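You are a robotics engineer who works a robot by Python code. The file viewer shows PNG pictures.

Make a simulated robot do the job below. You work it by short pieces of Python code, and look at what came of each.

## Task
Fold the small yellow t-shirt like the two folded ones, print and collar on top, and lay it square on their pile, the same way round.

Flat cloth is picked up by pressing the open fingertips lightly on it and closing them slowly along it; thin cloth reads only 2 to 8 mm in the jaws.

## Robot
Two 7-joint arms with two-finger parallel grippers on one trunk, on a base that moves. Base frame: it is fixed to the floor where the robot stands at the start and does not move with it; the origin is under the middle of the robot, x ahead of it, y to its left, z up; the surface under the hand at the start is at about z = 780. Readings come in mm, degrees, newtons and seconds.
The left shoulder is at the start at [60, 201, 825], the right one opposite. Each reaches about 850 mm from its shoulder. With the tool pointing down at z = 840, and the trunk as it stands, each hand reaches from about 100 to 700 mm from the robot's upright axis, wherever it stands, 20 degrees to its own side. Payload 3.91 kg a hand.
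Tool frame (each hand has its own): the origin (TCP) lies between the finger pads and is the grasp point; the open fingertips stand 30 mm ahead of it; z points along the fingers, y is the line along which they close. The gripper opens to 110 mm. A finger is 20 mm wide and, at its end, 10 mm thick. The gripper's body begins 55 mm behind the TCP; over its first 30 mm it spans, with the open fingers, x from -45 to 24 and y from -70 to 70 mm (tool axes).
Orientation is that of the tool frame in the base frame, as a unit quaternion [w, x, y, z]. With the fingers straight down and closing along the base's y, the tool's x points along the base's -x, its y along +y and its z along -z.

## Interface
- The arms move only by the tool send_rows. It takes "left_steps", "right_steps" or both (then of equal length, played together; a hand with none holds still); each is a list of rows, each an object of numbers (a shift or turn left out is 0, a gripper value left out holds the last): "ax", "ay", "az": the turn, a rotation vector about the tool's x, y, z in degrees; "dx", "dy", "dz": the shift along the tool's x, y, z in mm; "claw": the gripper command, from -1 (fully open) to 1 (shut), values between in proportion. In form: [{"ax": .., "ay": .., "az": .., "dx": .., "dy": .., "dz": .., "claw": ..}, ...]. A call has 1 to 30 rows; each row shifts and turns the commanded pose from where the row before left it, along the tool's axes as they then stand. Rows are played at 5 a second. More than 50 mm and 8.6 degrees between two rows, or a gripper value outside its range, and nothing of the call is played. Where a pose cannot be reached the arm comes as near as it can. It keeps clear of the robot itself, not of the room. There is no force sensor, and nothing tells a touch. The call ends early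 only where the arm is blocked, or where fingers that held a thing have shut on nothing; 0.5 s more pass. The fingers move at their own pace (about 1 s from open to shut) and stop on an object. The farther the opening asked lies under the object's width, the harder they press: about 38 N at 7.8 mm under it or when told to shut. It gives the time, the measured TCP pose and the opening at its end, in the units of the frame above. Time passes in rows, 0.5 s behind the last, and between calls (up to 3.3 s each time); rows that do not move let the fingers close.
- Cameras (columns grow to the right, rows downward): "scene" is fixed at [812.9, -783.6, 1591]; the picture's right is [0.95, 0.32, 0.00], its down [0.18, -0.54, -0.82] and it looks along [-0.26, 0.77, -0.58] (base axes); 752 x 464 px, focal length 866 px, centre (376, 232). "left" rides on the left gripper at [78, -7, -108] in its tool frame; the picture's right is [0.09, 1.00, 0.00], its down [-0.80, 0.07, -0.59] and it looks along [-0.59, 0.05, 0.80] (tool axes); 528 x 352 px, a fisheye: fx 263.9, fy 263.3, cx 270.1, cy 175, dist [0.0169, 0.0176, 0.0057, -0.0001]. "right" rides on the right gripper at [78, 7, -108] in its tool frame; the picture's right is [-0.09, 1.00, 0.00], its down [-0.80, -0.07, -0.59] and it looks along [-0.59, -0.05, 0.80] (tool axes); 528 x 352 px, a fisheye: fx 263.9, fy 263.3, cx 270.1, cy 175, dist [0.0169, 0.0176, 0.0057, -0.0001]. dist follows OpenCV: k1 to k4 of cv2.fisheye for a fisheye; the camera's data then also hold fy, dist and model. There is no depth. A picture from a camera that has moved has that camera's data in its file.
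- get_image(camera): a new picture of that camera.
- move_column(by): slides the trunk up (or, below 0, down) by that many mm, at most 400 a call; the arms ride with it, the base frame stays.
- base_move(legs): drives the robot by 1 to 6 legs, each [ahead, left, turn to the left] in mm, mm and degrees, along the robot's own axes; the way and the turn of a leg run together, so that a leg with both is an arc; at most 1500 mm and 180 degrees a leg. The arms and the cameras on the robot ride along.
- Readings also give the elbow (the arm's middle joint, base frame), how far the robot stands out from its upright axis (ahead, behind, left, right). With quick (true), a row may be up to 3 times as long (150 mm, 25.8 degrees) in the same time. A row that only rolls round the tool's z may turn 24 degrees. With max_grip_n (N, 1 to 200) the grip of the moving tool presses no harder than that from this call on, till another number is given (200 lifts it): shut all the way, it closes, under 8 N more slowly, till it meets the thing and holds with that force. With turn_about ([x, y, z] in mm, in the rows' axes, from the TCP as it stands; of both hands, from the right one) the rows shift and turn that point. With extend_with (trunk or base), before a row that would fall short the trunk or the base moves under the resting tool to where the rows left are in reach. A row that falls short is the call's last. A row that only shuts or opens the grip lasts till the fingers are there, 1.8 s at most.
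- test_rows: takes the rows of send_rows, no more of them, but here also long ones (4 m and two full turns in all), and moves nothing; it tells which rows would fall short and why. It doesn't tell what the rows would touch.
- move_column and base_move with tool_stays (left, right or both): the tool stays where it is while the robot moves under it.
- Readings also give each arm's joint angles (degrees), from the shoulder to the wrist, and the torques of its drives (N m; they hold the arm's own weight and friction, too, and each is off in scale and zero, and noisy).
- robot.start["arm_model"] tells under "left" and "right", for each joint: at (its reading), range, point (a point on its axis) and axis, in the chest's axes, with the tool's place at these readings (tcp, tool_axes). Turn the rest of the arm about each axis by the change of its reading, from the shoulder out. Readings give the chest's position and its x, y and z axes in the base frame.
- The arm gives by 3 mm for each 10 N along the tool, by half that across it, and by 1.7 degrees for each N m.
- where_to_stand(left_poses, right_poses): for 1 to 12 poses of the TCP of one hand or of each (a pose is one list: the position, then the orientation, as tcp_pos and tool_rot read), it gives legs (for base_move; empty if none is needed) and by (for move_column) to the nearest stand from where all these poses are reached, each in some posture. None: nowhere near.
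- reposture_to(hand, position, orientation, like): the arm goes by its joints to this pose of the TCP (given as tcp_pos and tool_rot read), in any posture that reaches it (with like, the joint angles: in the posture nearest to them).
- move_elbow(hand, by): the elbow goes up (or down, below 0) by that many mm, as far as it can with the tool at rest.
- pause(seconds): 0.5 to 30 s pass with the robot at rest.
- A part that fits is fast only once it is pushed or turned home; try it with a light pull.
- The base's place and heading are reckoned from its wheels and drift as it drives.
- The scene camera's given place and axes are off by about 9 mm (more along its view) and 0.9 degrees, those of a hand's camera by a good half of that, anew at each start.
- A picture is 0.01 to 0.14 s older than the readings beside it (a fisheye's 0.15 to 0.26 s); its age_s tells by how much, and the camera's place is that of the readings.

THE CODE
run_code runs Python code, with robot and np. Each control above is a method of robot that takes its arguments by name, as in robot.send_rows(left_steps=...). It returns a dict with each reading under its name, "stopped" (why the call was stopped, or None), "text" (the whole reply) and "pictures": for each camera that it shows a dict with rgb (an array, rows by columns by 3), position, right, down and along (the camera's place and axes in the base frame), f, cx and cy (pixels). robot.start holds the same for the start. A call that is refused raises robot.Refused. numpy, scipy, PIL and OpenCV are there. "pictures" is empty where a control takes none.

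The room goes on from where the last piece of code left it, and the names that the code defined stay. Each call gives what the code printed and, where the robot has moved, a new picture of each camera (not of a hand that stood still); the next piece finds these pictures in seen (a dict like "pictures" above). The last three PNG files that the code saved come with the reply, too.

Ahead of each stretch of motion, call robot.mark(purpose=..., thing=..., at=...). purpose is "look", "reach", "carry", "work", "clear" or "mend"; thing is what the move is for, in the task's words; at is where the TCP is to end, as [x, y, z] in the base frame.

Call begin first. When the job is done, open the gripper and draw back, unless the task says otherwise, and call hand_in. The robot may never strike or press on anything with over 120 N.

Request:
begin()

```text
The code runs in /workdir/runs/start0.
time: 0.0
left_tcp_pos: [468.3, 248.6, 1056.4]
left_tool_rot: [0.0, 0.0, 1.0, 0.0]
left_grip_width: 110.0
left_joint angles: [-14.5, 22.5, 0.3, 46.0, -21.6, 115.1, 6.1]
left_joint torques: [-4.85, -9.83, 1.51, -7.77, 0.11, 0.07, -0.09]
left_elbow: [185.0, 278.0, 1130.0]
right_tcp_pos: [411.8, -169.5, 1039.9]
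right_tool_rot: [-0.001, 0.0, 1.0, 0.0]
right_grip_width: 110.0
right_joint angles: [-21.0, 14.5, 7.5, 65.2, -20.6, 109.1, 23.1]
right_joint torques: [-3.98, -7.35, 2.17, -5.95, 0.03, 0.11, 0.02]
right_elbow: [139.0, -285.0, 1143.0]
trunk travel left (down, up): [-269.0, 321.0]
robot x, y, heading: [-1.6, 2.5, -0.2]
stands out: [510.0, 290.0, 350.0, 360.0]
chest position: [1.4, 0.1, 825.2]
chest axes: [[1.0, 0.0, -0.0017], [0.0, 1.0, -0.0001], [0.0017, 0.0001, 1.0]]
at 0 s; pictures: scene, right, left
```

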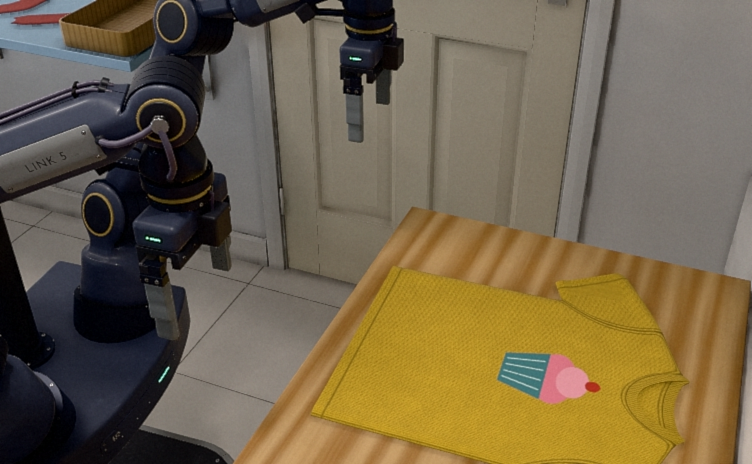

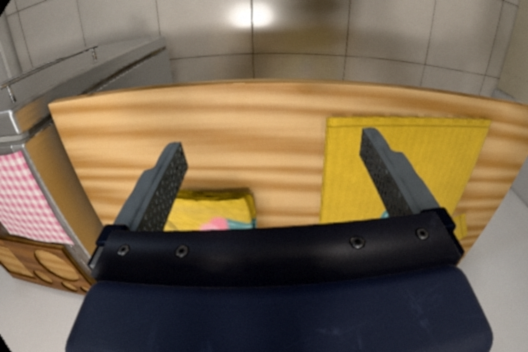

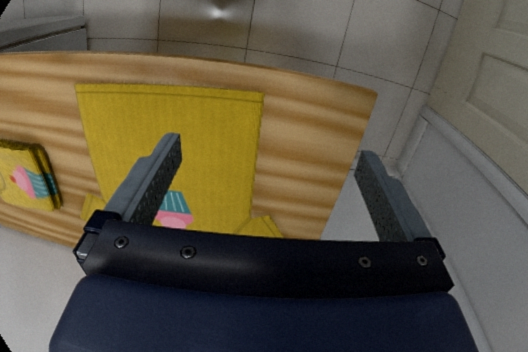

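```python
import numpy as np, cv2, json
from PIL import Image
print(robot.start.keys())
for k,v in robot.start['pictures'].items():
    print(k,{a:(b if a!='rgb' else b.shape) for a,b in v.items()})
print(robot.start['arm_model'])
print(robot.start.get('text'))
def up(p,name,s=2,box=None):
    im=Image.fromarray(p['rgb'])
    if box: im=im.crop(box)
    im=im.resize((int(im.width*s),int(im.height*s)),Image.LANCZOS); im.save(name)
P0=robot.start['pictures']
up(P0['scene'],'s.png',2);up(P0['left'],'l.png',3);up(P0['right'],'r.png',3)
```

```text
dict_keys(['stopped', 'text', 'time', 'left_tcp_pos', 'left_tool_rot', 'left_grip_width', 'left_joint angles', 'left_joint torques', 'left_elbow', 'right_tcp_pos', 'right_tool_rot', 'right_grip_width', 'right_joint angles', 'right_joint torques', 'right_elbow', 'trunk travel left (down, up)', 'robot x, y, heading', 'stands out', 'chest position', 'chest axes', 'pictures', 'arm_model'])
scene {'position': array([ 812.9, -783.6, 1591. ]), 'right': array([0.9471, 0.3208, 0.    ]), 'down': array([ 0.1845, -0.5447, -0.8181]), 'along': array([-0.2625,  0.7749, -0.5751]), 'f': 865.8, 'cx': 376.0, 'cy': 232.0, 'age_s': 0.074, 'rgb': (464, 752, 3)}
right {'position': array([ 335. , -162.8, 1149.2]), 'right': array([ 0.0887,  0.996 , -0.001 ]), 'down': array([ 0.8018, -0.0709,  0.5934]), 'along': array([ 0.591 , -0.0534, -0.8049]), 'f': 263.9, 'cx': 270.1, 'cy': 175.0, 'fy': 263.3, 'dist': array([ 0.0169,  0.0176,  0.0057, -0.0001]), 'model': 'fisheye', 'age_s': 0.2, 'rgb': (352, 528, 3)}
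left {'position': array([ 390.5,  241.1, 1165.2]), 'right': array([-8.790e-02,  9.962e-01, -8.000e-04]), 'down': array([0.8013, 0.0713, 0.594 ]), 'along': array([ 0.5918,  0.0516, -0.8045]), 'f': 263.9, 'cx': 270.1, 'cy': 175.0, 'fy': 263.3, 'dist': array([ 0.0169,  0.0176,  0.0057, -0.0001]), 'model': 'fisheye', 'age_s': 0.172, 'rgb': (352, 528, 3)}
{'left': {'at': [-14.45, 22.52, 0.25, 45.97, -21.63, 115.08, 6.08], 'range': [[-129.0, 129.0], [-84.0, 118.0], [-147.0, 147.0], [2.0, 152.0], [-164.0, 164.0], [-115.0, 115.0], [-172.0, 172.0]], 'point': [[58.9, 146.1, -150.8], [58.6, 201.3, 0.3], [96.1, 224.3, 91.7], [183.5, 278.0, 304.9], [273.3, 268.5, 347.5], [464.1, 248.2, 438.0], [464.3, 248.3, 368.0]], 'axis': [[-0.0016, 0.3428, 0.9394], [0.2501, 0.9097, -0.3315], [-0.3694, -0.2268, -0.9012], [0.2541, 0.9081, -0.3328], [-0.8995, 0.0954, -0.4265], [0.1051, 0.9945, 0.0007], [-0.003, -0.0004, 1.0]], 'slides': [False, False, False, False, False, False, False], 'tcp': [464.7, 248.3, 233.0], 'tool_axes': [[-1.0, -0.0007, -0.003], [-0.0007, 1.0, 0.0004], [0.003, 0.0004, -1.0]]}, 'right': {'at': [-21.03, 14.47, 7.47, 65.18, -20.6, 109.15, 23.08], 'range': [[-129.0, 129.0], [-84.0, 118.0], [-147.0, 147.0], [2.0, 152.0], [-164.0, 164.0], [-115.0, 115.0], [-172.0, 172.0]], 'point': [[58.9, -146.3, -150.9], [58.6, -201.5, 0.3], [82.1, -226.6, 95.7], [136.9, -285.3, 318.3], [223.6, -248.3, 351.2], [407.9, -169.8, 421.2], [408.0, -169.8, 351.2]], 'axis': [[0.0016, 0.343, -0.9393], [-0.3594, 0.8768, 0.3196], [0.2317, -0.2479, 0.9407], [-0.4738, 0.8158, 0.3317], [0.8684, 0.3702, 0.33], [-0.392, 0.92, -0.0006], [0.0021, 0.0003, -1.0]], 'slides': [False, False, False, False, False, False, False], 'tcp': [408.3, -169.7, 216.2], 'tool_axes': [[-1.0, 0.0, -0.0021], [0.0, 1.0, 0.0003], [0.0021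, 0.0003, -1.0]]}}
time: 0.0
left_tcp_pos: [468.3, 248.6, 1056.4]
left_tool_rot: [0.0, 0.0, 1.0, 0.0]
left_grip_width: 110.0
left_joint angles: [-14.5, 22.5, 0.3, 46.0, -21.6, 115.1, 6.1]
left_joint torques: [-4.85, -9.83, 1.51, -7.77, 0.11, 0.07, -0.09]
left_elbow: [185.0, 278.0, 1130.0]
right_tcp_pos: [411.8, -169.5, 1039.9]
right_tool_rot: [-0.001, 0.0, 1.0, 0.0]
right_grip_width: 110.0
right_joint angles: [-21.0, 14.5, 7.5, 65.2, -20.6, 109.1, 23.1]
right_joint torques: [-3.98, -7.35, 2.17, -5.95, 0.03, 0.11, 0.02]
right_elbow: [139.0, -285.0, 1143.0]
trunk travel left (down, up): [-269.0, 321.0]
robot x, y, heading: [-1.6, 2.5, -0.2]
stands out: [510.0, 290.0, 350.0, 360.0]
chest position: [1.4, 0.1, 825.2]
chest axes: [[1.0, 0.0, -0.0017], [0.0, 1.0, -0.0001], [0.0017, 0.0001, 1.0]]
at 0 s; pictures: s.png, l.png, r.png
```

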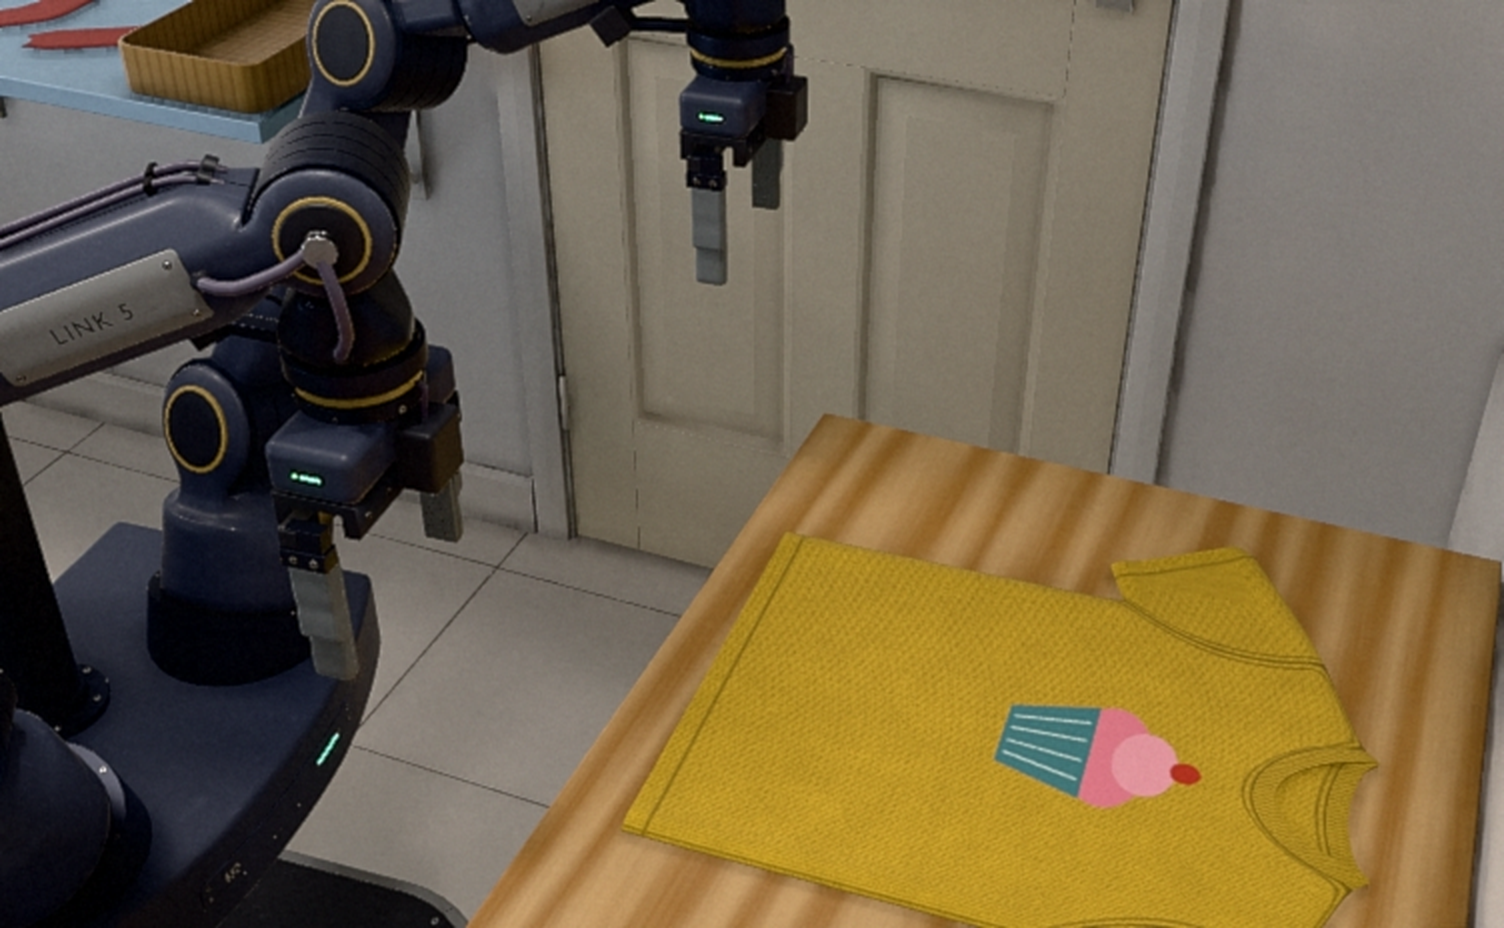

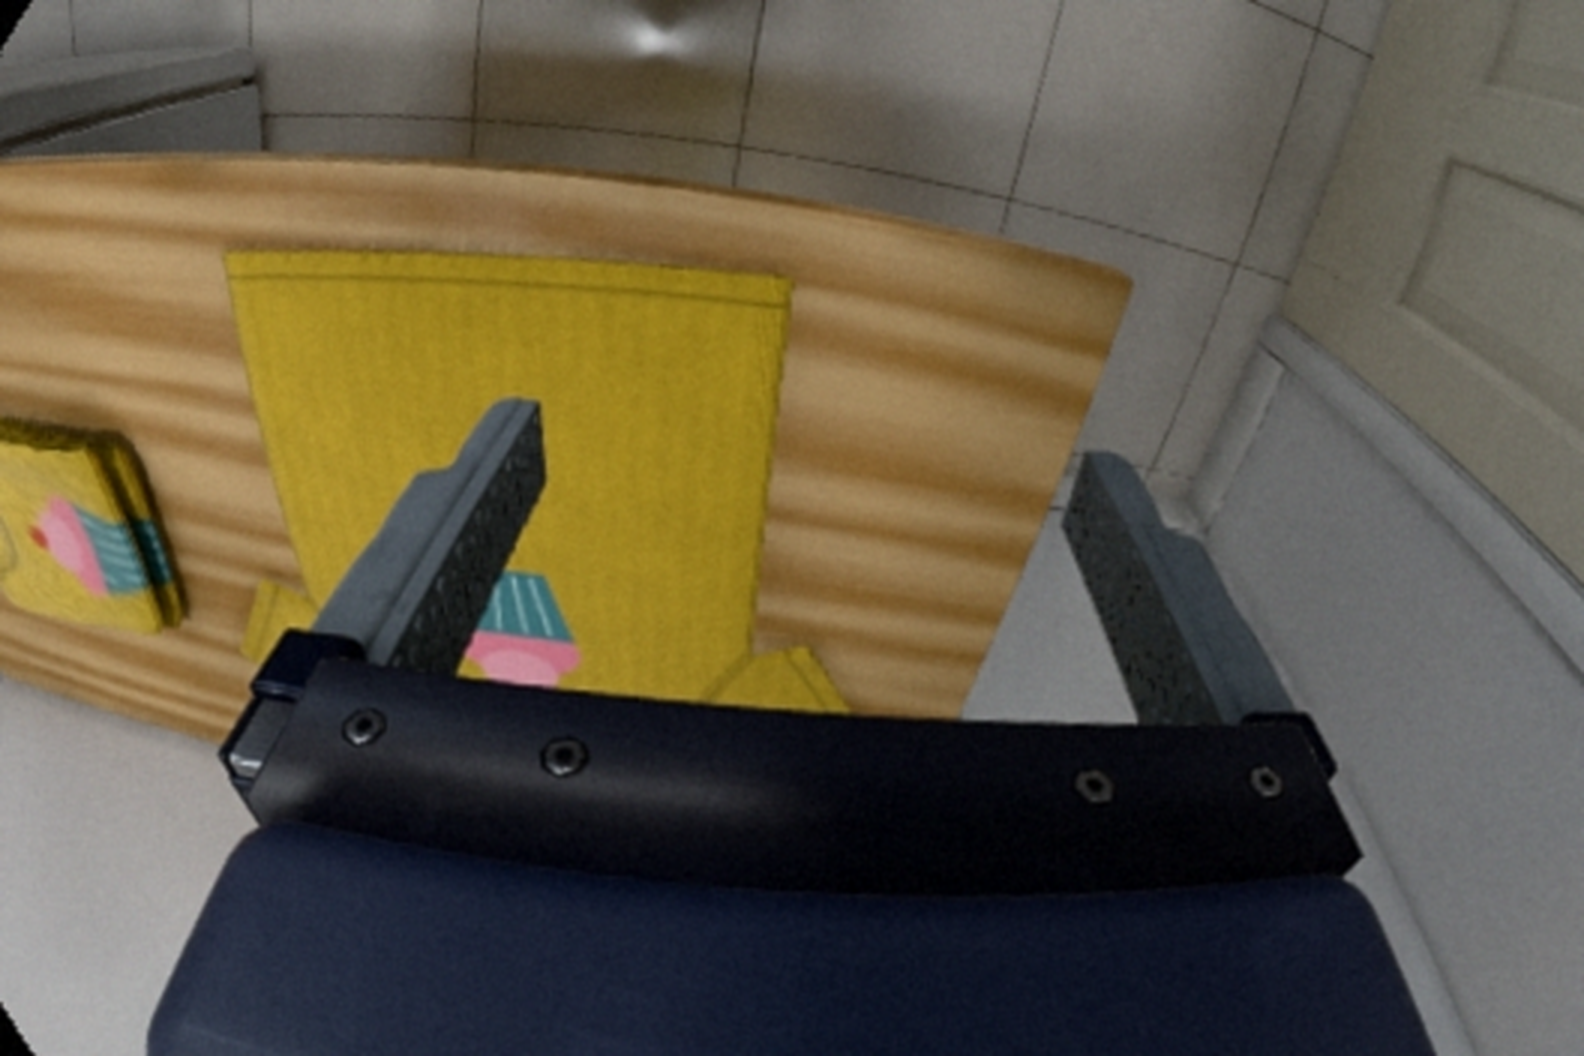

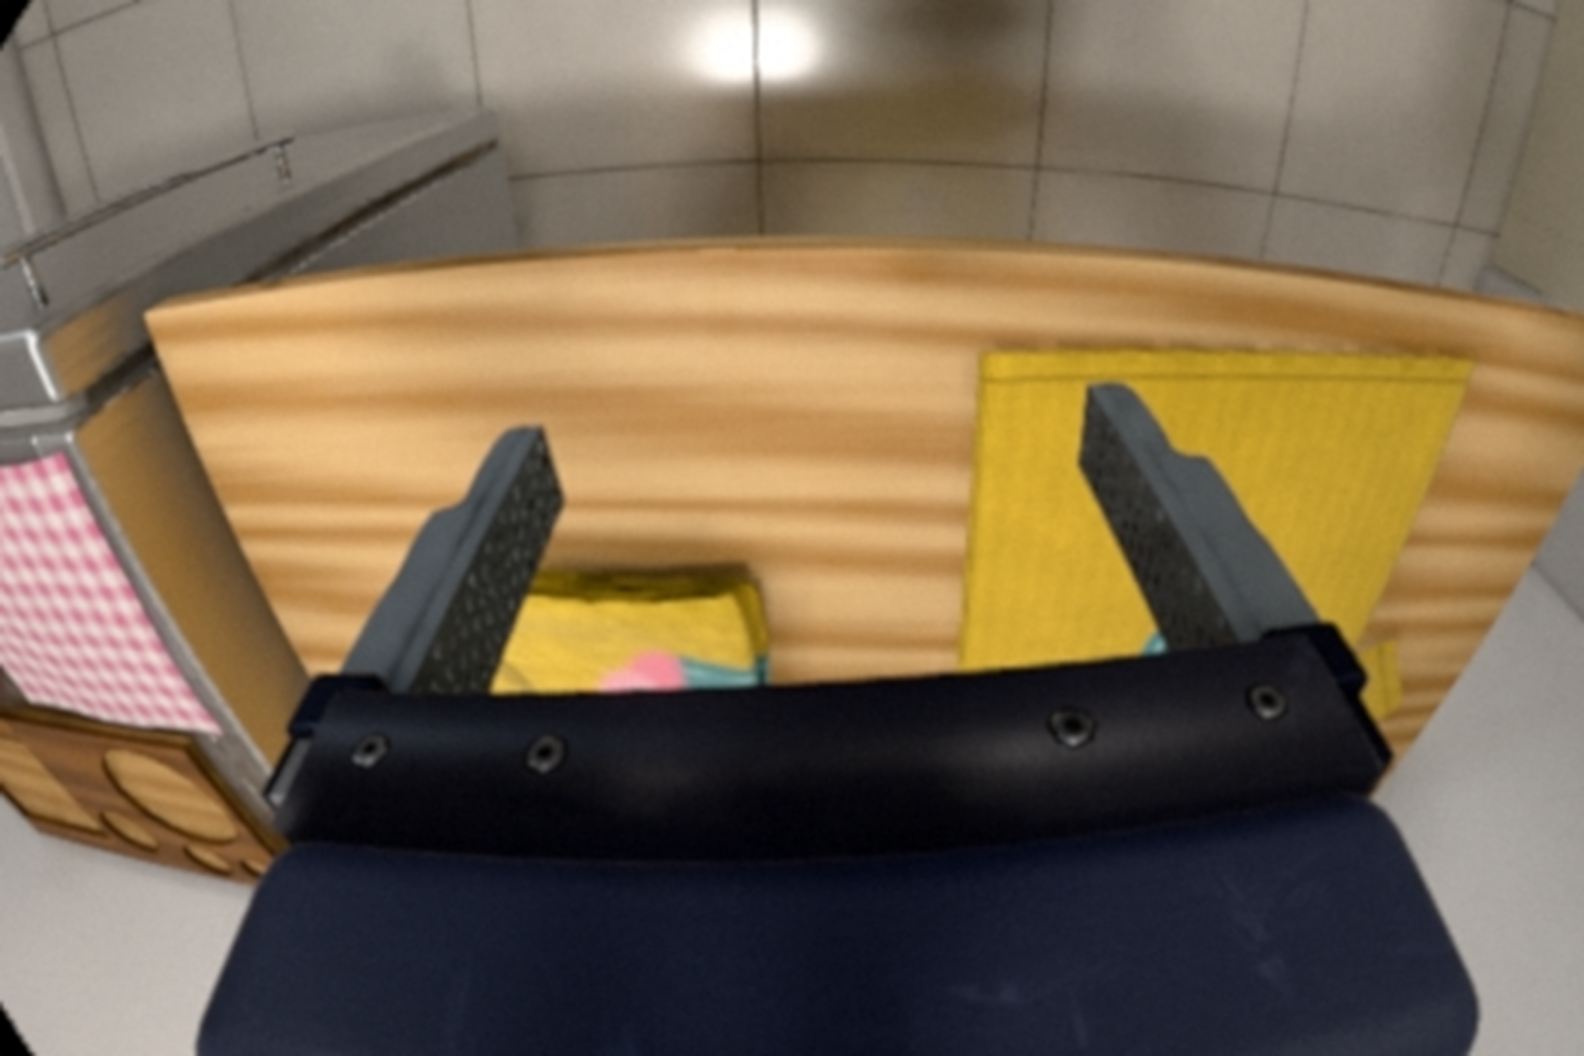

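```python
def project(p,X):
    X=np.asarray(X,float); d=X-p['position']
    x=d@p['right'];y=d@p['down'];z=d@p['along']
    if p.get('model')=='fisheye':
        r=np.hypot(x,y);th=np.arctan2(r,z);k=p['dist']
        td=th*(1+k[0]*th**2+k[1]*th**4+k[2]*th**6+k[3]*th**8)
        s=td/np.maximum(r,1e-9)
        return np.stack([p['cx']+p['f']*x*s,p['cy']+p['fy']*y*s],-1)
    return np.stack([p['cx']+p['f']*x/z,p['cy']+p['f']*y/z],-1)
def ray(p,u,v):
    if p.get('model')=='fisheye':
        a=(u-p['cx'])/p['f'];b=(v-p['cy'])/p['fy'];td=np.hypot(a,b);th=td;k=p['dist']
        for _ in range(20):
            g=th*(1+k[0]*th**2+k[1]*th**4+k[2]*th**6+k[3]*th**8)-td
            th-=g/(1+3*k[0]*th**2+5*k[1]*th**4+7*k[2]*th**6+9*k[3]*th**8)
        s=np.sin(th)/max(td,1e-9); d=a*s*p['right']+b*s*p['down']+np.cos(th)*p['along']
    else:
        d=(u-p['cx'])/p['f']*p['right']+(v-p['cy'])/p['f']*p['down']+p['along']
    return d/np.linalg.norm(d)
def onz(p,u,v,z=780):
    d=ray(p,u,v);return p['position']+d*(z-p['position'][2])/d[2]
def tri(obs):
    A=np.zeros((3,3));b=np.zeros(3)
    for p,u,v in obs:
        d=ray(p,u,v);M=np.eye(3)-np.outer(d,d);A+=M;b+=M@p['position']
    X=np.linalg.solve(A,b)
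    return X,[np.round(project(p,X)-[u,v],1) for p,u,v in obs]
def ortho(p,name=None,z=780,xr=(300,1000),yr=(-700,500),s=1.2,grid=50):
    # up = +x, left = +y
    H=int((xr[1]-xr[0])*s);W=int((yr[1]-yr[0])*s)
    xs=xr[1]-(np.arange(H)+.5)/s;ys=yr[1]-(np.arange(W)+.5)/s
    X=np.stack(np.broadcast_arrays(xs[:,None],ys[None,:],np.full((1,1),z*1.0)),-1)
    uv=project(p,X).astype(np.float32)
    im=cv2.remap(p['rgb'],uv[...,0],uv[...,1],cv2.INTER_CUBIC)
    if grid:
        ov=im.copy()
        for x in range(int(np.ceil(xr[0]/grid)*grid),int(xr[1])+1,grid):
            r=int((xr[1]-x)*s);cv2.line(ov,(0,r),(W,r),(0,255,255),1)
        for y in range(int(np.ceil(yr[0]/grid)*grid),int(yr[1])+1,grid):
            c=int((yr[1]-y)*s);cv2.line(ov,(c,0),(c,H),(0,255,255),1)
        im=cv2.addWeighted(im,.75,ov,.25,0)
        for x in range(int(np.ceil(xr[0]/grid)*grid),int(xr[1])+1,grid):
            r=int((xr[1]-x)*s);cv2.putText(im,str(x),(2,r-2),0,.45,(255,255,255),1)
        for y in range(int(np.ceil(yr[0]/grid)*grid),int(yr[1])+1,grid):
            c=int((yr[1]-y)*s);cv2.putText(im,str(y),(c+2,H-5),0,.45,(255,255,255),1)
    if name: Image.fromarray(im).save(name)
    return im
for k in P0: ortho(P0[k],k+'_o.png')
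S,L,R=P0['scene'],P0['left'],P0['right']
print('hem L',tri([(S,787/2,533/2),(L,792/3,279/3),(R,1474/3,360/3)]))
print('hem R',tri([(S,623/2,828/2),(L,225/3,254/3),(R,981/3,353/3)]))
print('table corner',tri([(S,825/2,414/2),(L,1133/3,277/3)]))
print('sleeve',tri([(S,1112/2,564/2),(L,808/3,647/3),(R,1396/3,643/3)]))
```

```text
hem L (array([509.58724424, 235.8523709 , 783.76948979]), [array([ 8.3, -2.6]), array([-4.3, -6.5]), array([ 0.6, -1.4])])
hem R (array([502.14843281, -91.0771472 , 781.96994879]), [array([ 6.8, -0.4]), array([-2.4, -3.4]), array([-0.1, -0.9])])
table corner (array([485.46977496, 410.86614503, 781.82061921]), [array([ 6.3, -3.8]), array([-3.5, -7.3])])
sleeve (array([750.02662269, 264.03672003, 794.89390702]), [array([ 6.2, -3.5]), array([-3.6, -5. ]), array([ 1.5, -0.2])])
at 0 s; pictures: scene_o.png, right_o.png, left_o.png
```

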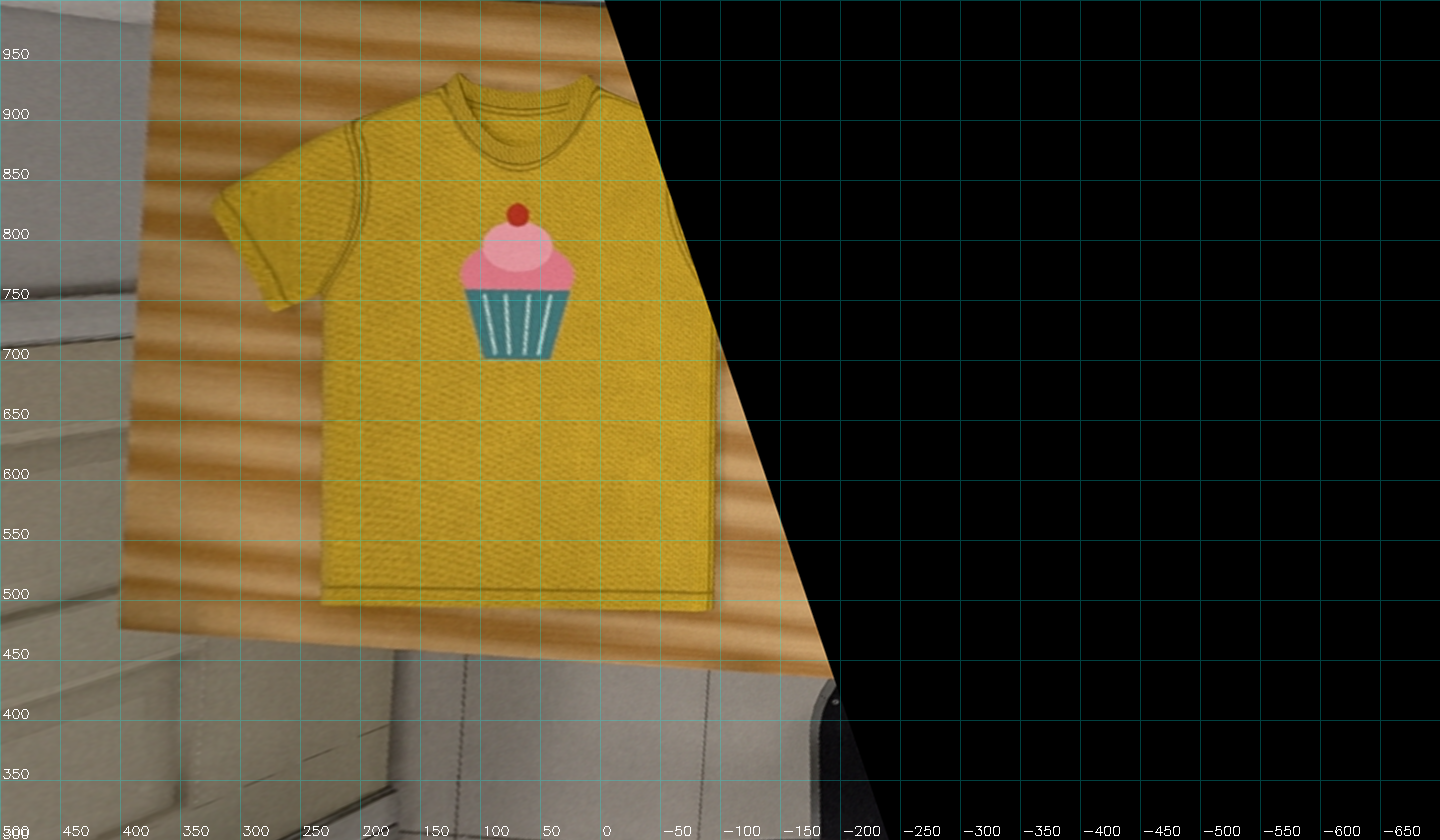

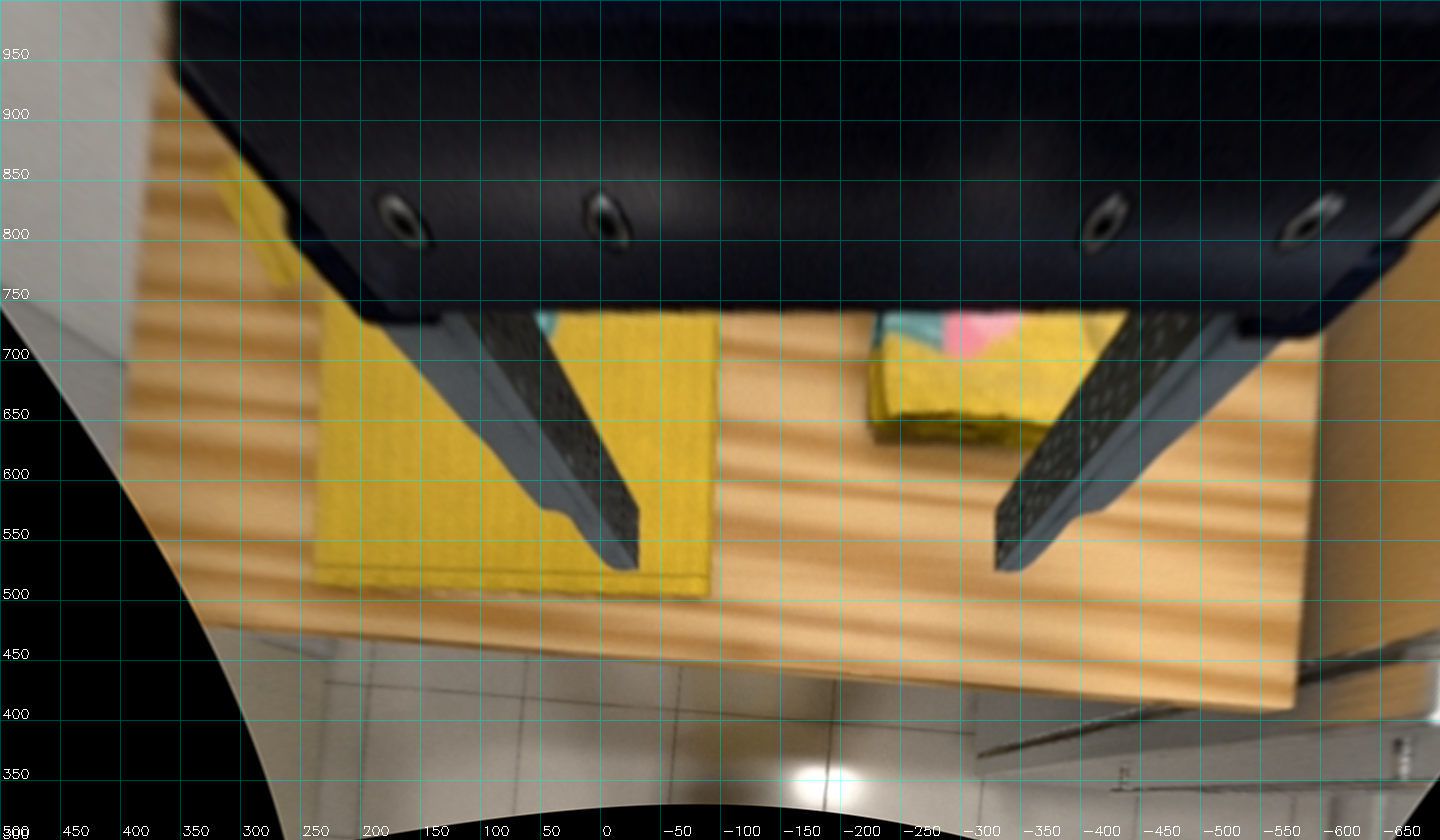

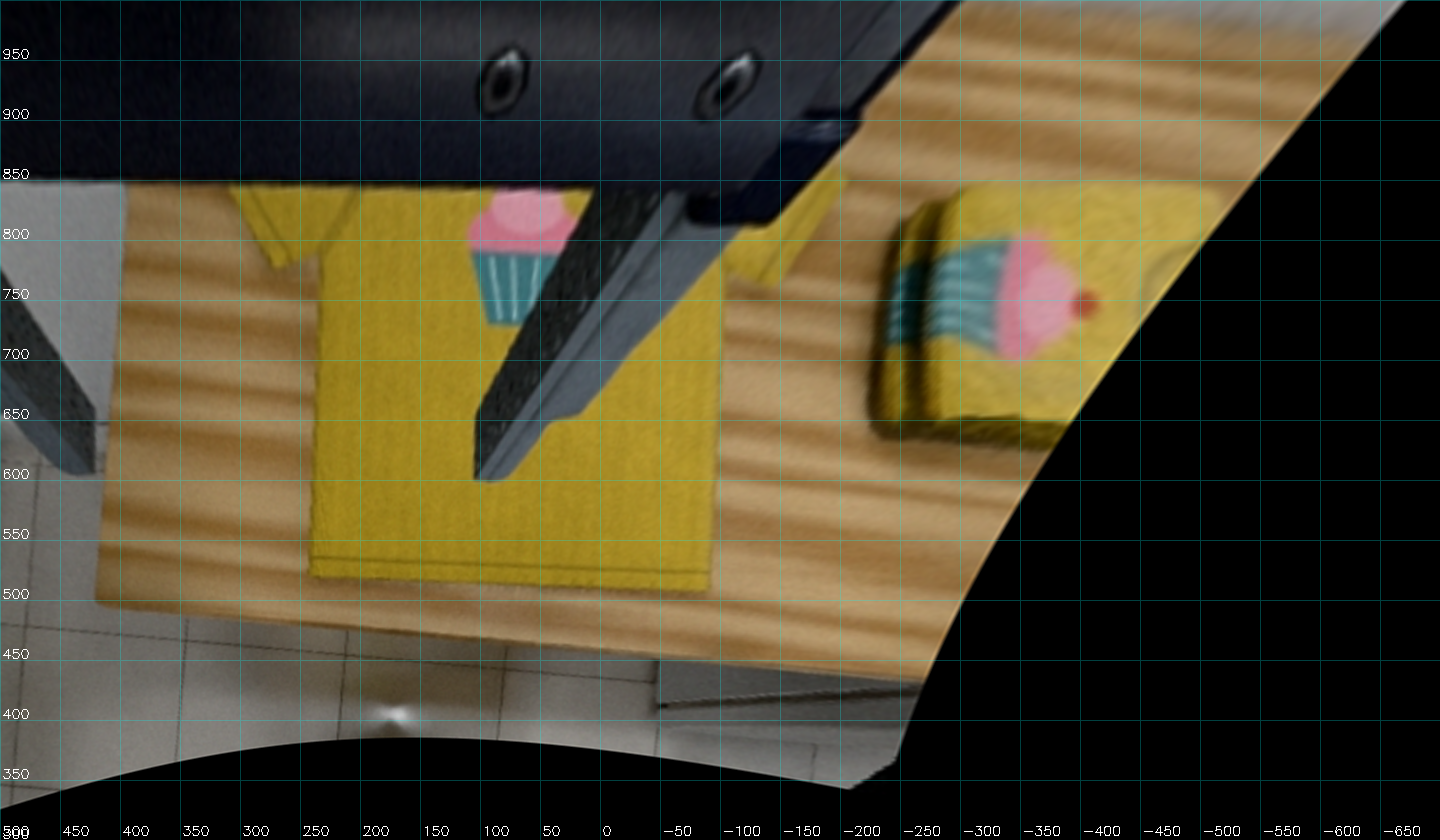

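```python
for z in (100,200,300,400):
    print('base',z,[np.round(onz(S,u,v,z)) for u,v in [(140,426),(200,440),(222,448),(234,463)]])
for z in (550,600,650,700):
    print('chest',z,[np.round(onz(S,u,v,z)) for u,v in [(164,374),(188,290),(189,325),(60,261),(130,430),(95,462)]])
# table corners, stove
print('table FR',onz(R,146/3,315/3),'FL',onz(S,825/2,414/2),'back L',onz(S,1499/2,562/2),'back',onz(S,1468/2,926/2))
print('stove foot',tri([(R,497/3,142/3),(L,254/3,80/3)]),tri([(R,495/3,112/3),(L,250/3,48/3)]))
for z in (800,850,900):
    print('stove top',z,[np.round(onz(R,u/3,v/3,z)) for u,v in [(35,333),(55,400),(75,440),(250,790)]])
print('pink near',tri([(R,660/3,652/3),(L,57/3,496/3)]))
print('pile top corner',tri([(R,735/3,592/3),(L,88/3,448/3)]))
up(L,'l.png',8,(0,125,90,230)); up(R,'r.png',8,(155,175,270,240)); up(S,'s.png',4,(0,240,260,464))
```

```text
base 100 [array([-129.,  328.,  100.]), array([ 19., 335., 100.]), array([ 76., 330., 100.]), array([120., 301., 100.])]
base 200 [array([-66., 253., 200.]), array([ 73., 260., 200.]), array([126., 255., 200.]), array([167., 228., 200.])]
base 300 [array([ -3., 179., 300.]), array([126., 185., 300.]), array([175., 181., 300.]), array([213., 155., 300.])]
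base 400 [array([ 60., 104., 400.]), array([179., 110., 400.]), array([225., 106., 400.]), array([260.,  83., 400.])]
chest 550 [array([132., 107., 550.]), array([ 60., 322., 550.]), array([111., 232., 550.]), array([-227.,  321.,  550.]), array([144., -20., 550.]), array([129., -92., 550.])]
chest 600 [array([164.,  65., 600.]), array([ 96., 269., 600.]), array([144., 184., 600.]), array([-177.,  268.,  600.]), array([177., -57., 600.]), array([ 162., -126.,  600.])]
chest 650 [array([197.,  22., 650.]), array([132., 215., 650.]), array([178., 135., 650.]), array([-127.,  215.,  650.]), array([209., -93., 650.]), array([ 194., -159.,  650.])]
chest 700 [array([230., -21., 700.]), array([168., 162., 700.]), array([212.,  86., 700.]), array([-77., 162., 700.]), array([ 241., -130.,  700.]), array([ 227., -192.,  700.])]
table FR [ 412.37837218 -575.11633442  780.        ] FL [477.75127299 398.98271786 780.        ] back L [1017.16906347  368.11779843  780.        ] back [995.20462691  -4.44666154 780.        ]
stove foot (array([ 450.97626124, -638.25487228,   -9.44452439]), [array([0.1, 1.3]), array([ 0. , -1.2])]) (array([ 401.24722054, -620.73804613,   15.7427406 ]), [array([0.1, 0.7]), array([ 0. , -0.6])])
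stove top 800 [array([ 397., -662.,  800.]), array([ 445., -676.,  800.]), array([ 476., -677.,  800.]), array([ 865., -761.,  800.])]
stove top 850 [array([ 388., -591.,  850.]), array([ 429., -602.,  850.]), array([ 456., -603.,  850.]), array([ 789., -675.,  850.])]
stove top 900 [array([ 379., -519.,  900.]), array([ 413., -529.,  900.]), array([ 436., -530.,  900.]), array([ 713., -590.,  900.])]
pink near (array([ 665.2838586 , -283.39113712,  819.76410589]), [array([-0. ,  0.7]), array([ 0.1, -0.6])])
pile top corner (array([ 626.48101538, -232.00174157,  813.18960105]), [array([-0. ,  0.7]), array([ 0.1, -0.6])])
at 0 s; pictures: l.png, r.png, s.png
```

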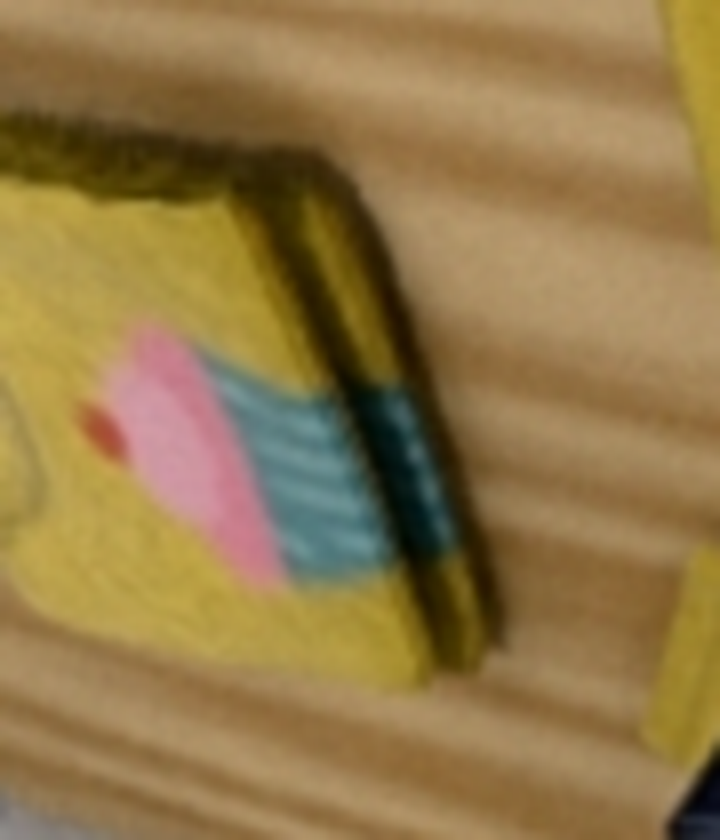

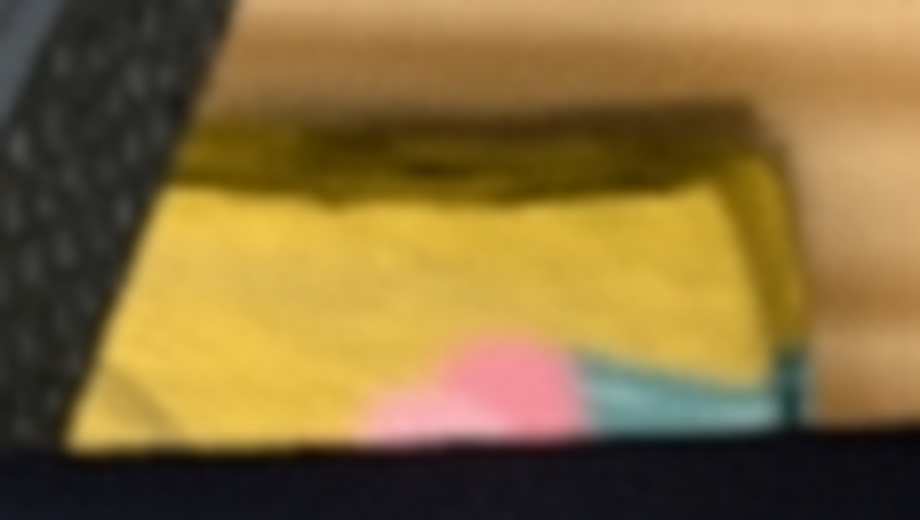

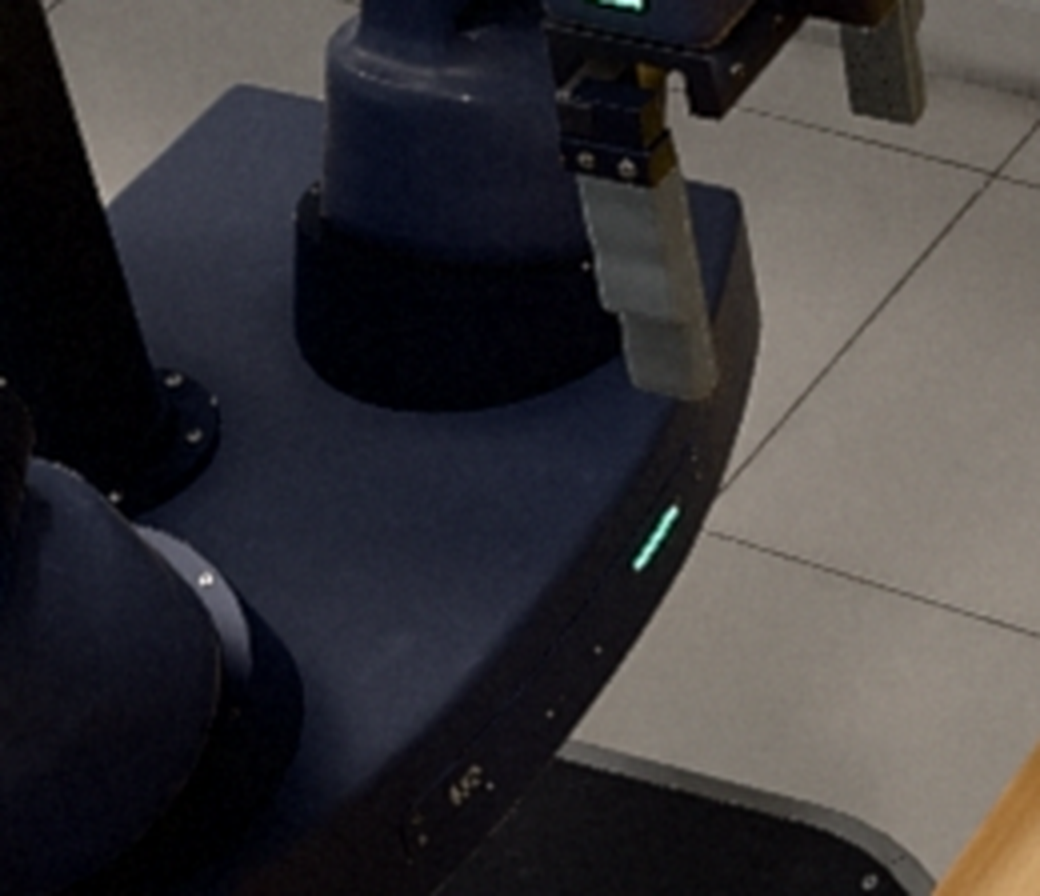

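```python
from scipy.spatial.transform import Rotation as Rot, Slerp
def q2R(q): return Rot.from_quat([q[1],q[2],q[3],q[0]])
def R2q(r):
    x,y,z,w=r.as_quat(); return [w,x,y,z]
DOWN=q2R([0,0,1,0])
def ori(yaw=0,pitch=0,roll=0):
    # yaw about base z; pitch>0: top of the tool leans to the camera side; roll about tool x
    return Rot.from_euler('z',yaw,degrees=True)*DOWN*Rot.from_euler('y',-pitch,degrees=True)*Rot.from_euler('x',roll,degrees=True)
print(ori(0,20).apply([0,0,1]), ori(0,0,20).apply([0,0,1]), ori(90,0,20).apply([0,0,1]), ori(90).apply([1,0,0]))
def rows_from(p0,r0,poses):
    out=[]
    for ps in poses:
        p,r=np.asarray(ps[0],float),ps[1]
        d=r0.inv().apply(p-p0);a=(r0.inv()*r).as_rotvec(degrees=True)
        row=dict(dx=float(d[0]),dy=float(d[1]),dz=float(d[2]),ax=float(a[0]),ay=float(a[1]),az=float(a[2]))
        if len(ps)>2 and ps[2] is not None: row['claw']=float(np.clip(1-ps[2]/55,-1,1))
        out.append(row);p0,r0=p,r
    return out
def pose(p,r): return [float(v) for v in list(p)+R2q(r)]
LP=[pose([905,160,810],ori()),pose([500,270,1180],ori(90)),pose([830,270,820],ori(90))]
RP=[pose([528,165,810],ori()),pose([500,-110,1180],ori(90)),pose([830,-110,820],ori(90))]
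r=robot.where_to_stand(left_poses=LP,right_poses=RP);print(r)
```

```text
[ 0.34202014  0.         -0.93969262] [ 0.         -0.34202014 -0.93969262] [ 3.42020143e-01 -8.32667268e-17 -9.39692621e-01] [-2.22044605e-16 -1.00000000e+00  0.00000000e+00]
{'stopped': None, 'text': 'legs: [[375.0, -150.0, 0.0]]\nby: 300.0', 'legs': [[375.0, -150.0, 0.0]], 'by': 300.0, 'pictures': {}}
at 0 s; pictures: scene
```

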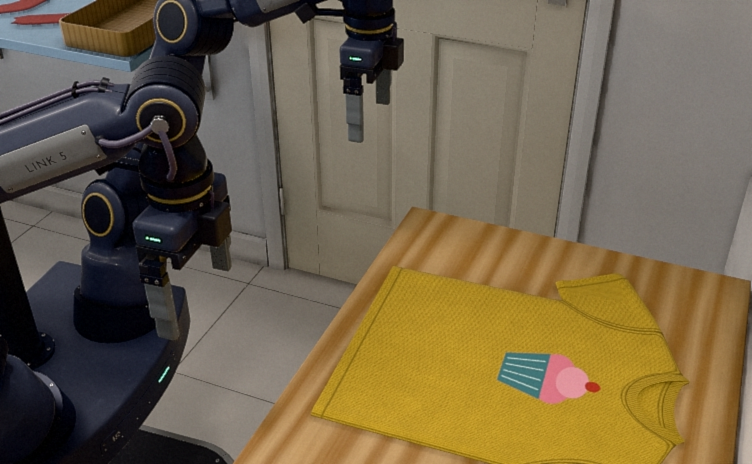

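```python
from scipy.optimize import least_squares
AM=robot.start['arm_model']
def fk(h,q,allpts=False):
    m=AM[h];Rm=np.eye(3);t=np.zeros(3);pts=[]
    for i in range(7):
        a=np.array(m['axis'][i]);a=a/np.linalg.norm(a);p=np.array(m['point'][i])
        pts.append(Rm@p+t)
        Ri=cv2.Rodrigues(a*np.radians(q[i]-m['at'][i]))[0]
        t=t+Rm@(p-Ri@p);Rm=Rm@Ri
    P=Rm@np.array(m['tcp'])+t;A=Rm@np.array(m['tool_axes']).T
    return (P,A,np.array(pts)) if allpts else (P,A)
def tochest(p,r,b):
    Rb=Rot.from_euler('z',b[2],degrees=True)
    return Rb.inv().apply(np.array(p,float)-[b[0],b[1],825+b[3]]),Rb.inv()*r
def ik(h,p,r,b,q0=None,w=0.02):
    pc,rc=tochest(p,r,b);m=AM[h];rg=np.array(m['range']);q0=np.array(m['at']) if q0 is None else np.array(q0)
    q0=np.clip(q0,rg[:,0]+.5,rg[:,1]-.5);Mi=rc.as_matrix().T
    def f(q):
        P,A=fk(h,q)
        return np.r_[P-pc,cv2.Rodrigues(Mi@A)[0].ravel()*57.3*4,w*(q-q0)]
    s=least_squares(f,q0,bounds=(rg[:,0],rg[:,1]))
    return s.x,np.linalg.norm(s.fun[:3]),np.linalg.norm(s.fun[3:6])/4
for b in [(240,0,0,100),(240,0,0,200),(240,0,0,300),(200,0,0,200),(220,50,0,250)]:
    print('base',b)
    for h,PP in (('left',[([905,160,810],ori()),([905,160,810],ori(0,15)),([860,200,1000],ori(20)),([500,270,1180],ori(90)),([830,270,820],ori(90))]),('right',[([528,165,810],ori()),([500,70,1000],ori(20)),([500,-110,1180],ori(90)),([830,-110,820],ori(90))])):
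        q=None
        for p,r in PP:
            q,e,ea=ik(h,p,r,b,q);print('  ',h,p,np.round(q),round(e,1),round(ea,1))
```

```text
base (240, 0, 0, 100)
   left [905, 160, 810] [ -6.  65.   1.  38. -21.  80.  11.] 0.0 0.0
   left [905, 160, 810] [ -7.  55.  -1.  61. -26.  54.  18.] 0.0 0.0
   left [860, 200, 1000] [-10.  51.  -1.  30. -20. 102.  26.] 0.0 0.0
   left [500, 270, 1180] [ 48. -20.  44.  78.  -7. 115.  82.] 0.1 0.0
   left [830, 270, 820] [ 17.  48.  26.  66. -41.  74. 105.] 0.0 0.0
   right [528, 165, 810] [-54.  51.   6.  95. -19.  54.  72.] 0.0 0.0
   right [500, 70, 1000] [-50.  23.  13.  95. -14.  81.  47.] 0.0 0.0
   right [500, -110, 1180] [-121.    7.  -80.   77.   -9.  115.  -53.] 0.2 0.0
   right [830, -110, 820] [-36.  61. -49.  65.  23.  69. -93.] 0.0 0.0
base (240, 0, 0, 200)
   left [905, 160, 810] [ -3.  72.   0.  42. -22.  69.  12.] 0.0 0.0
   left [905, 160, 810] [ -5.  63.  -3.  63. -26.  43.  19.] 0.0 0.0
   left [860, 200, 1000] [ -8.  50.  -3.  50. -18.  83.  28.] 0.0 0.0
   left [500, 270, 1180] [  1. -18.  12. 100. -17. 100.  98.] 0.0 0.0
   left [830, 270, 820] [  9.  55.   4.  69. -28.  57.  99.] 0.0 0.0
   right [528, 165, 810] [-56.  63.   0.  97. -18.  39.  72.] 0.0 0.0
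   right [500, 70, 1000] [-51.  28.   8. 108. -16.  63.  48.] 0.0 0.0
   right [500, -110, 1180] [-48.  -3.  -2.  99. -14.  99. -44.] 0.0 0.0
   right [830, -110, 820] [-11.  61.  -4.  68. -20.  56. -69.] 0.0 0.0
base (240, 0, 0, 300)
   left [905, 160, 810] [ -0.  84.  -1.  36. -22.  62.  11.] 0.0 0.0
   left [905, 160, 810] [ -3.  75.  -6.  59. -25.  34.  19.] 0.0 0.0
   left [860, 200, 1000] [ -6.  55.  -6.  59. -16.  69.  28.] 0.0 0.0
   left [500, 270, 1180] [  4. -18.   8. 118. -18.  82.  96.] 0.0 0.0
   left [830, 270, 820] [ 11.  66.   0.  66. -27.  48.  98.] 0.0 0.0
   right [528, 165, 810] [-58.  77.  -6.  93. -12.  27.  68.] 0.0 0.0
   right [500, 70, 1000] [-54.  39.   0. 116. -17.  43.  49.] 0.0 0.0
   right [500, -110, 1180] [-50.  -3.  -9. 117. -16.  80. -44.] 0.0 0.0
   right [830, -110, 820] [ -9.  72.  -7.  65. -19.  47. -70.] 0.0 0.0
base (200, 0, 0, 200)
   left [905, 160, 810] [ -3.  88.   0.  10. -20.  84.   5.] 0.0 0.0
   left [905, 160, 810] [ -4.  70.  -2.  48. -24.  50.  14.] 0.0 0.0
   left [860, 200, 1000] [ -7.  60.  -2.  30. -18.  92.  25.] 0.0 0.0
   left [500, 270, 1180] [ -3. -11.   9.  95. -18.  99.  99.] 0.0 0.0
   left [830, 270, 820] [  8.  61.   3.  55. -26.  63.  95.] 0.0 0.0
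   right [528, 165, 810] [-51.  64.   1.  91. -20.  42.  68.] 0.0 0.0
   right [500, 70, 1000] [-46.  31.   8. 103. -18.  64.  44.] 0.0 0.0
   right [500, -110, 1180] [-38.   2.   3.  94. -15.  97. -49.] 0.0 0.0
   right [830, -110, 820] [ -9.  67.  -1.  54. -22.  63. -71.] 0.0 0.0
base (220, 50, 0, 250)
   left [905, 160, 810] [ -6.  87.   0.  24. -21.  73.  13.] 0.0 0.0
   left [905, 160, 810] [ -8.  75.  -4.  52. -25.  43.  22.] 0.0 0.0
   left [860, 200, 1000] [-10.  58.  -4.  46. -17.  79.  32.] 0.0 0.0
   left [500, 270, 1180] [ -7. -12.  11. 108. -16.  91. 109.] 0.0 0.0
   left [830, 270, 820] [  5.  64.   3.  63. -28.  55. 103.] 0.0 0.0
   right [528, 165, 810] [-52.  66.  -5. 102. -17.  28.  65.] 0.0 0.0
   right [500, 70, 1000] [-48.  27.   0. 117. -17.  52.  41.] 0.0 0.0
   right [500, -110, 1180] [-47.  -7. -12. 108. -18.  91. -53.] 0.0 0.0
   right [830, -110, 820] [ -6.  67.  -7.  63. -17.  53. -77.] 0.0 0.0
at 0 s; pictures: none, as the robot has not moved
```

```python
def overlay(p,pts,name,s=4,box=None):
    box=box or (0,0,p['rgb'].shape[1],p['rgb'].shape[0])
    im=np.array(Image.fromarray(p['rgb']).crop(box).resize((int((box[2]-box[0])*s),int((box[3]-box[1])*s)),Image.LANCZOS))
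    im=(255*(im/255.)**0.7).astype(np.uint8)
    for i,X in enumerate(pts):
        u,v=(project(p,X)+.5-box[:2])*s
        cv2.circle(im,(int(u),int(v)),3,(255,0,0),-1);cv2.putText(im,str(i),(int(u)+4,int(v)-4),0,.45,(255,255,0),1)
    Image.fromarray(im).save(name)
ax=np.array([0,.3428,.9394])
pts=[np.array([60,146,674.4])+ax*t for t in (160,0,-40,-80,-120)]+[[0,0,z] for z in (600,650,700)]
overlay(S,pts,'a.png',4,(0,180,260,464))
def tips(st,h):
    r=q2R(st[h+'_tool_rot']);p=np.array(st[h+'_tcp_pos']);w=st[h+'_grip_width']/2
    return [p+r.apply([x,y,30]) for y in (-w,w) for x in (10,-10)]
overlay(S,tips(robot.start,'left'),'b.png',10,(325,70,405,155))
overlay(S,tips(robot.start,'right'),'c.png',8,(135,225,250,350))
for h,p in (('left',L),('right',R)): print(h,np.round(project(p,tips(robot.start,h))*3))
```

```text
left [[ 542.  367.]
 [ 550.  452.]
 [1085.  410.]
 [1061.  490.]]
right [[ 540.  404.]
 [ 564.  485.]
 [1083.  361.]
 [1075.  447.]]
at 0 s; pictures: a.png, b.png, c.png
```

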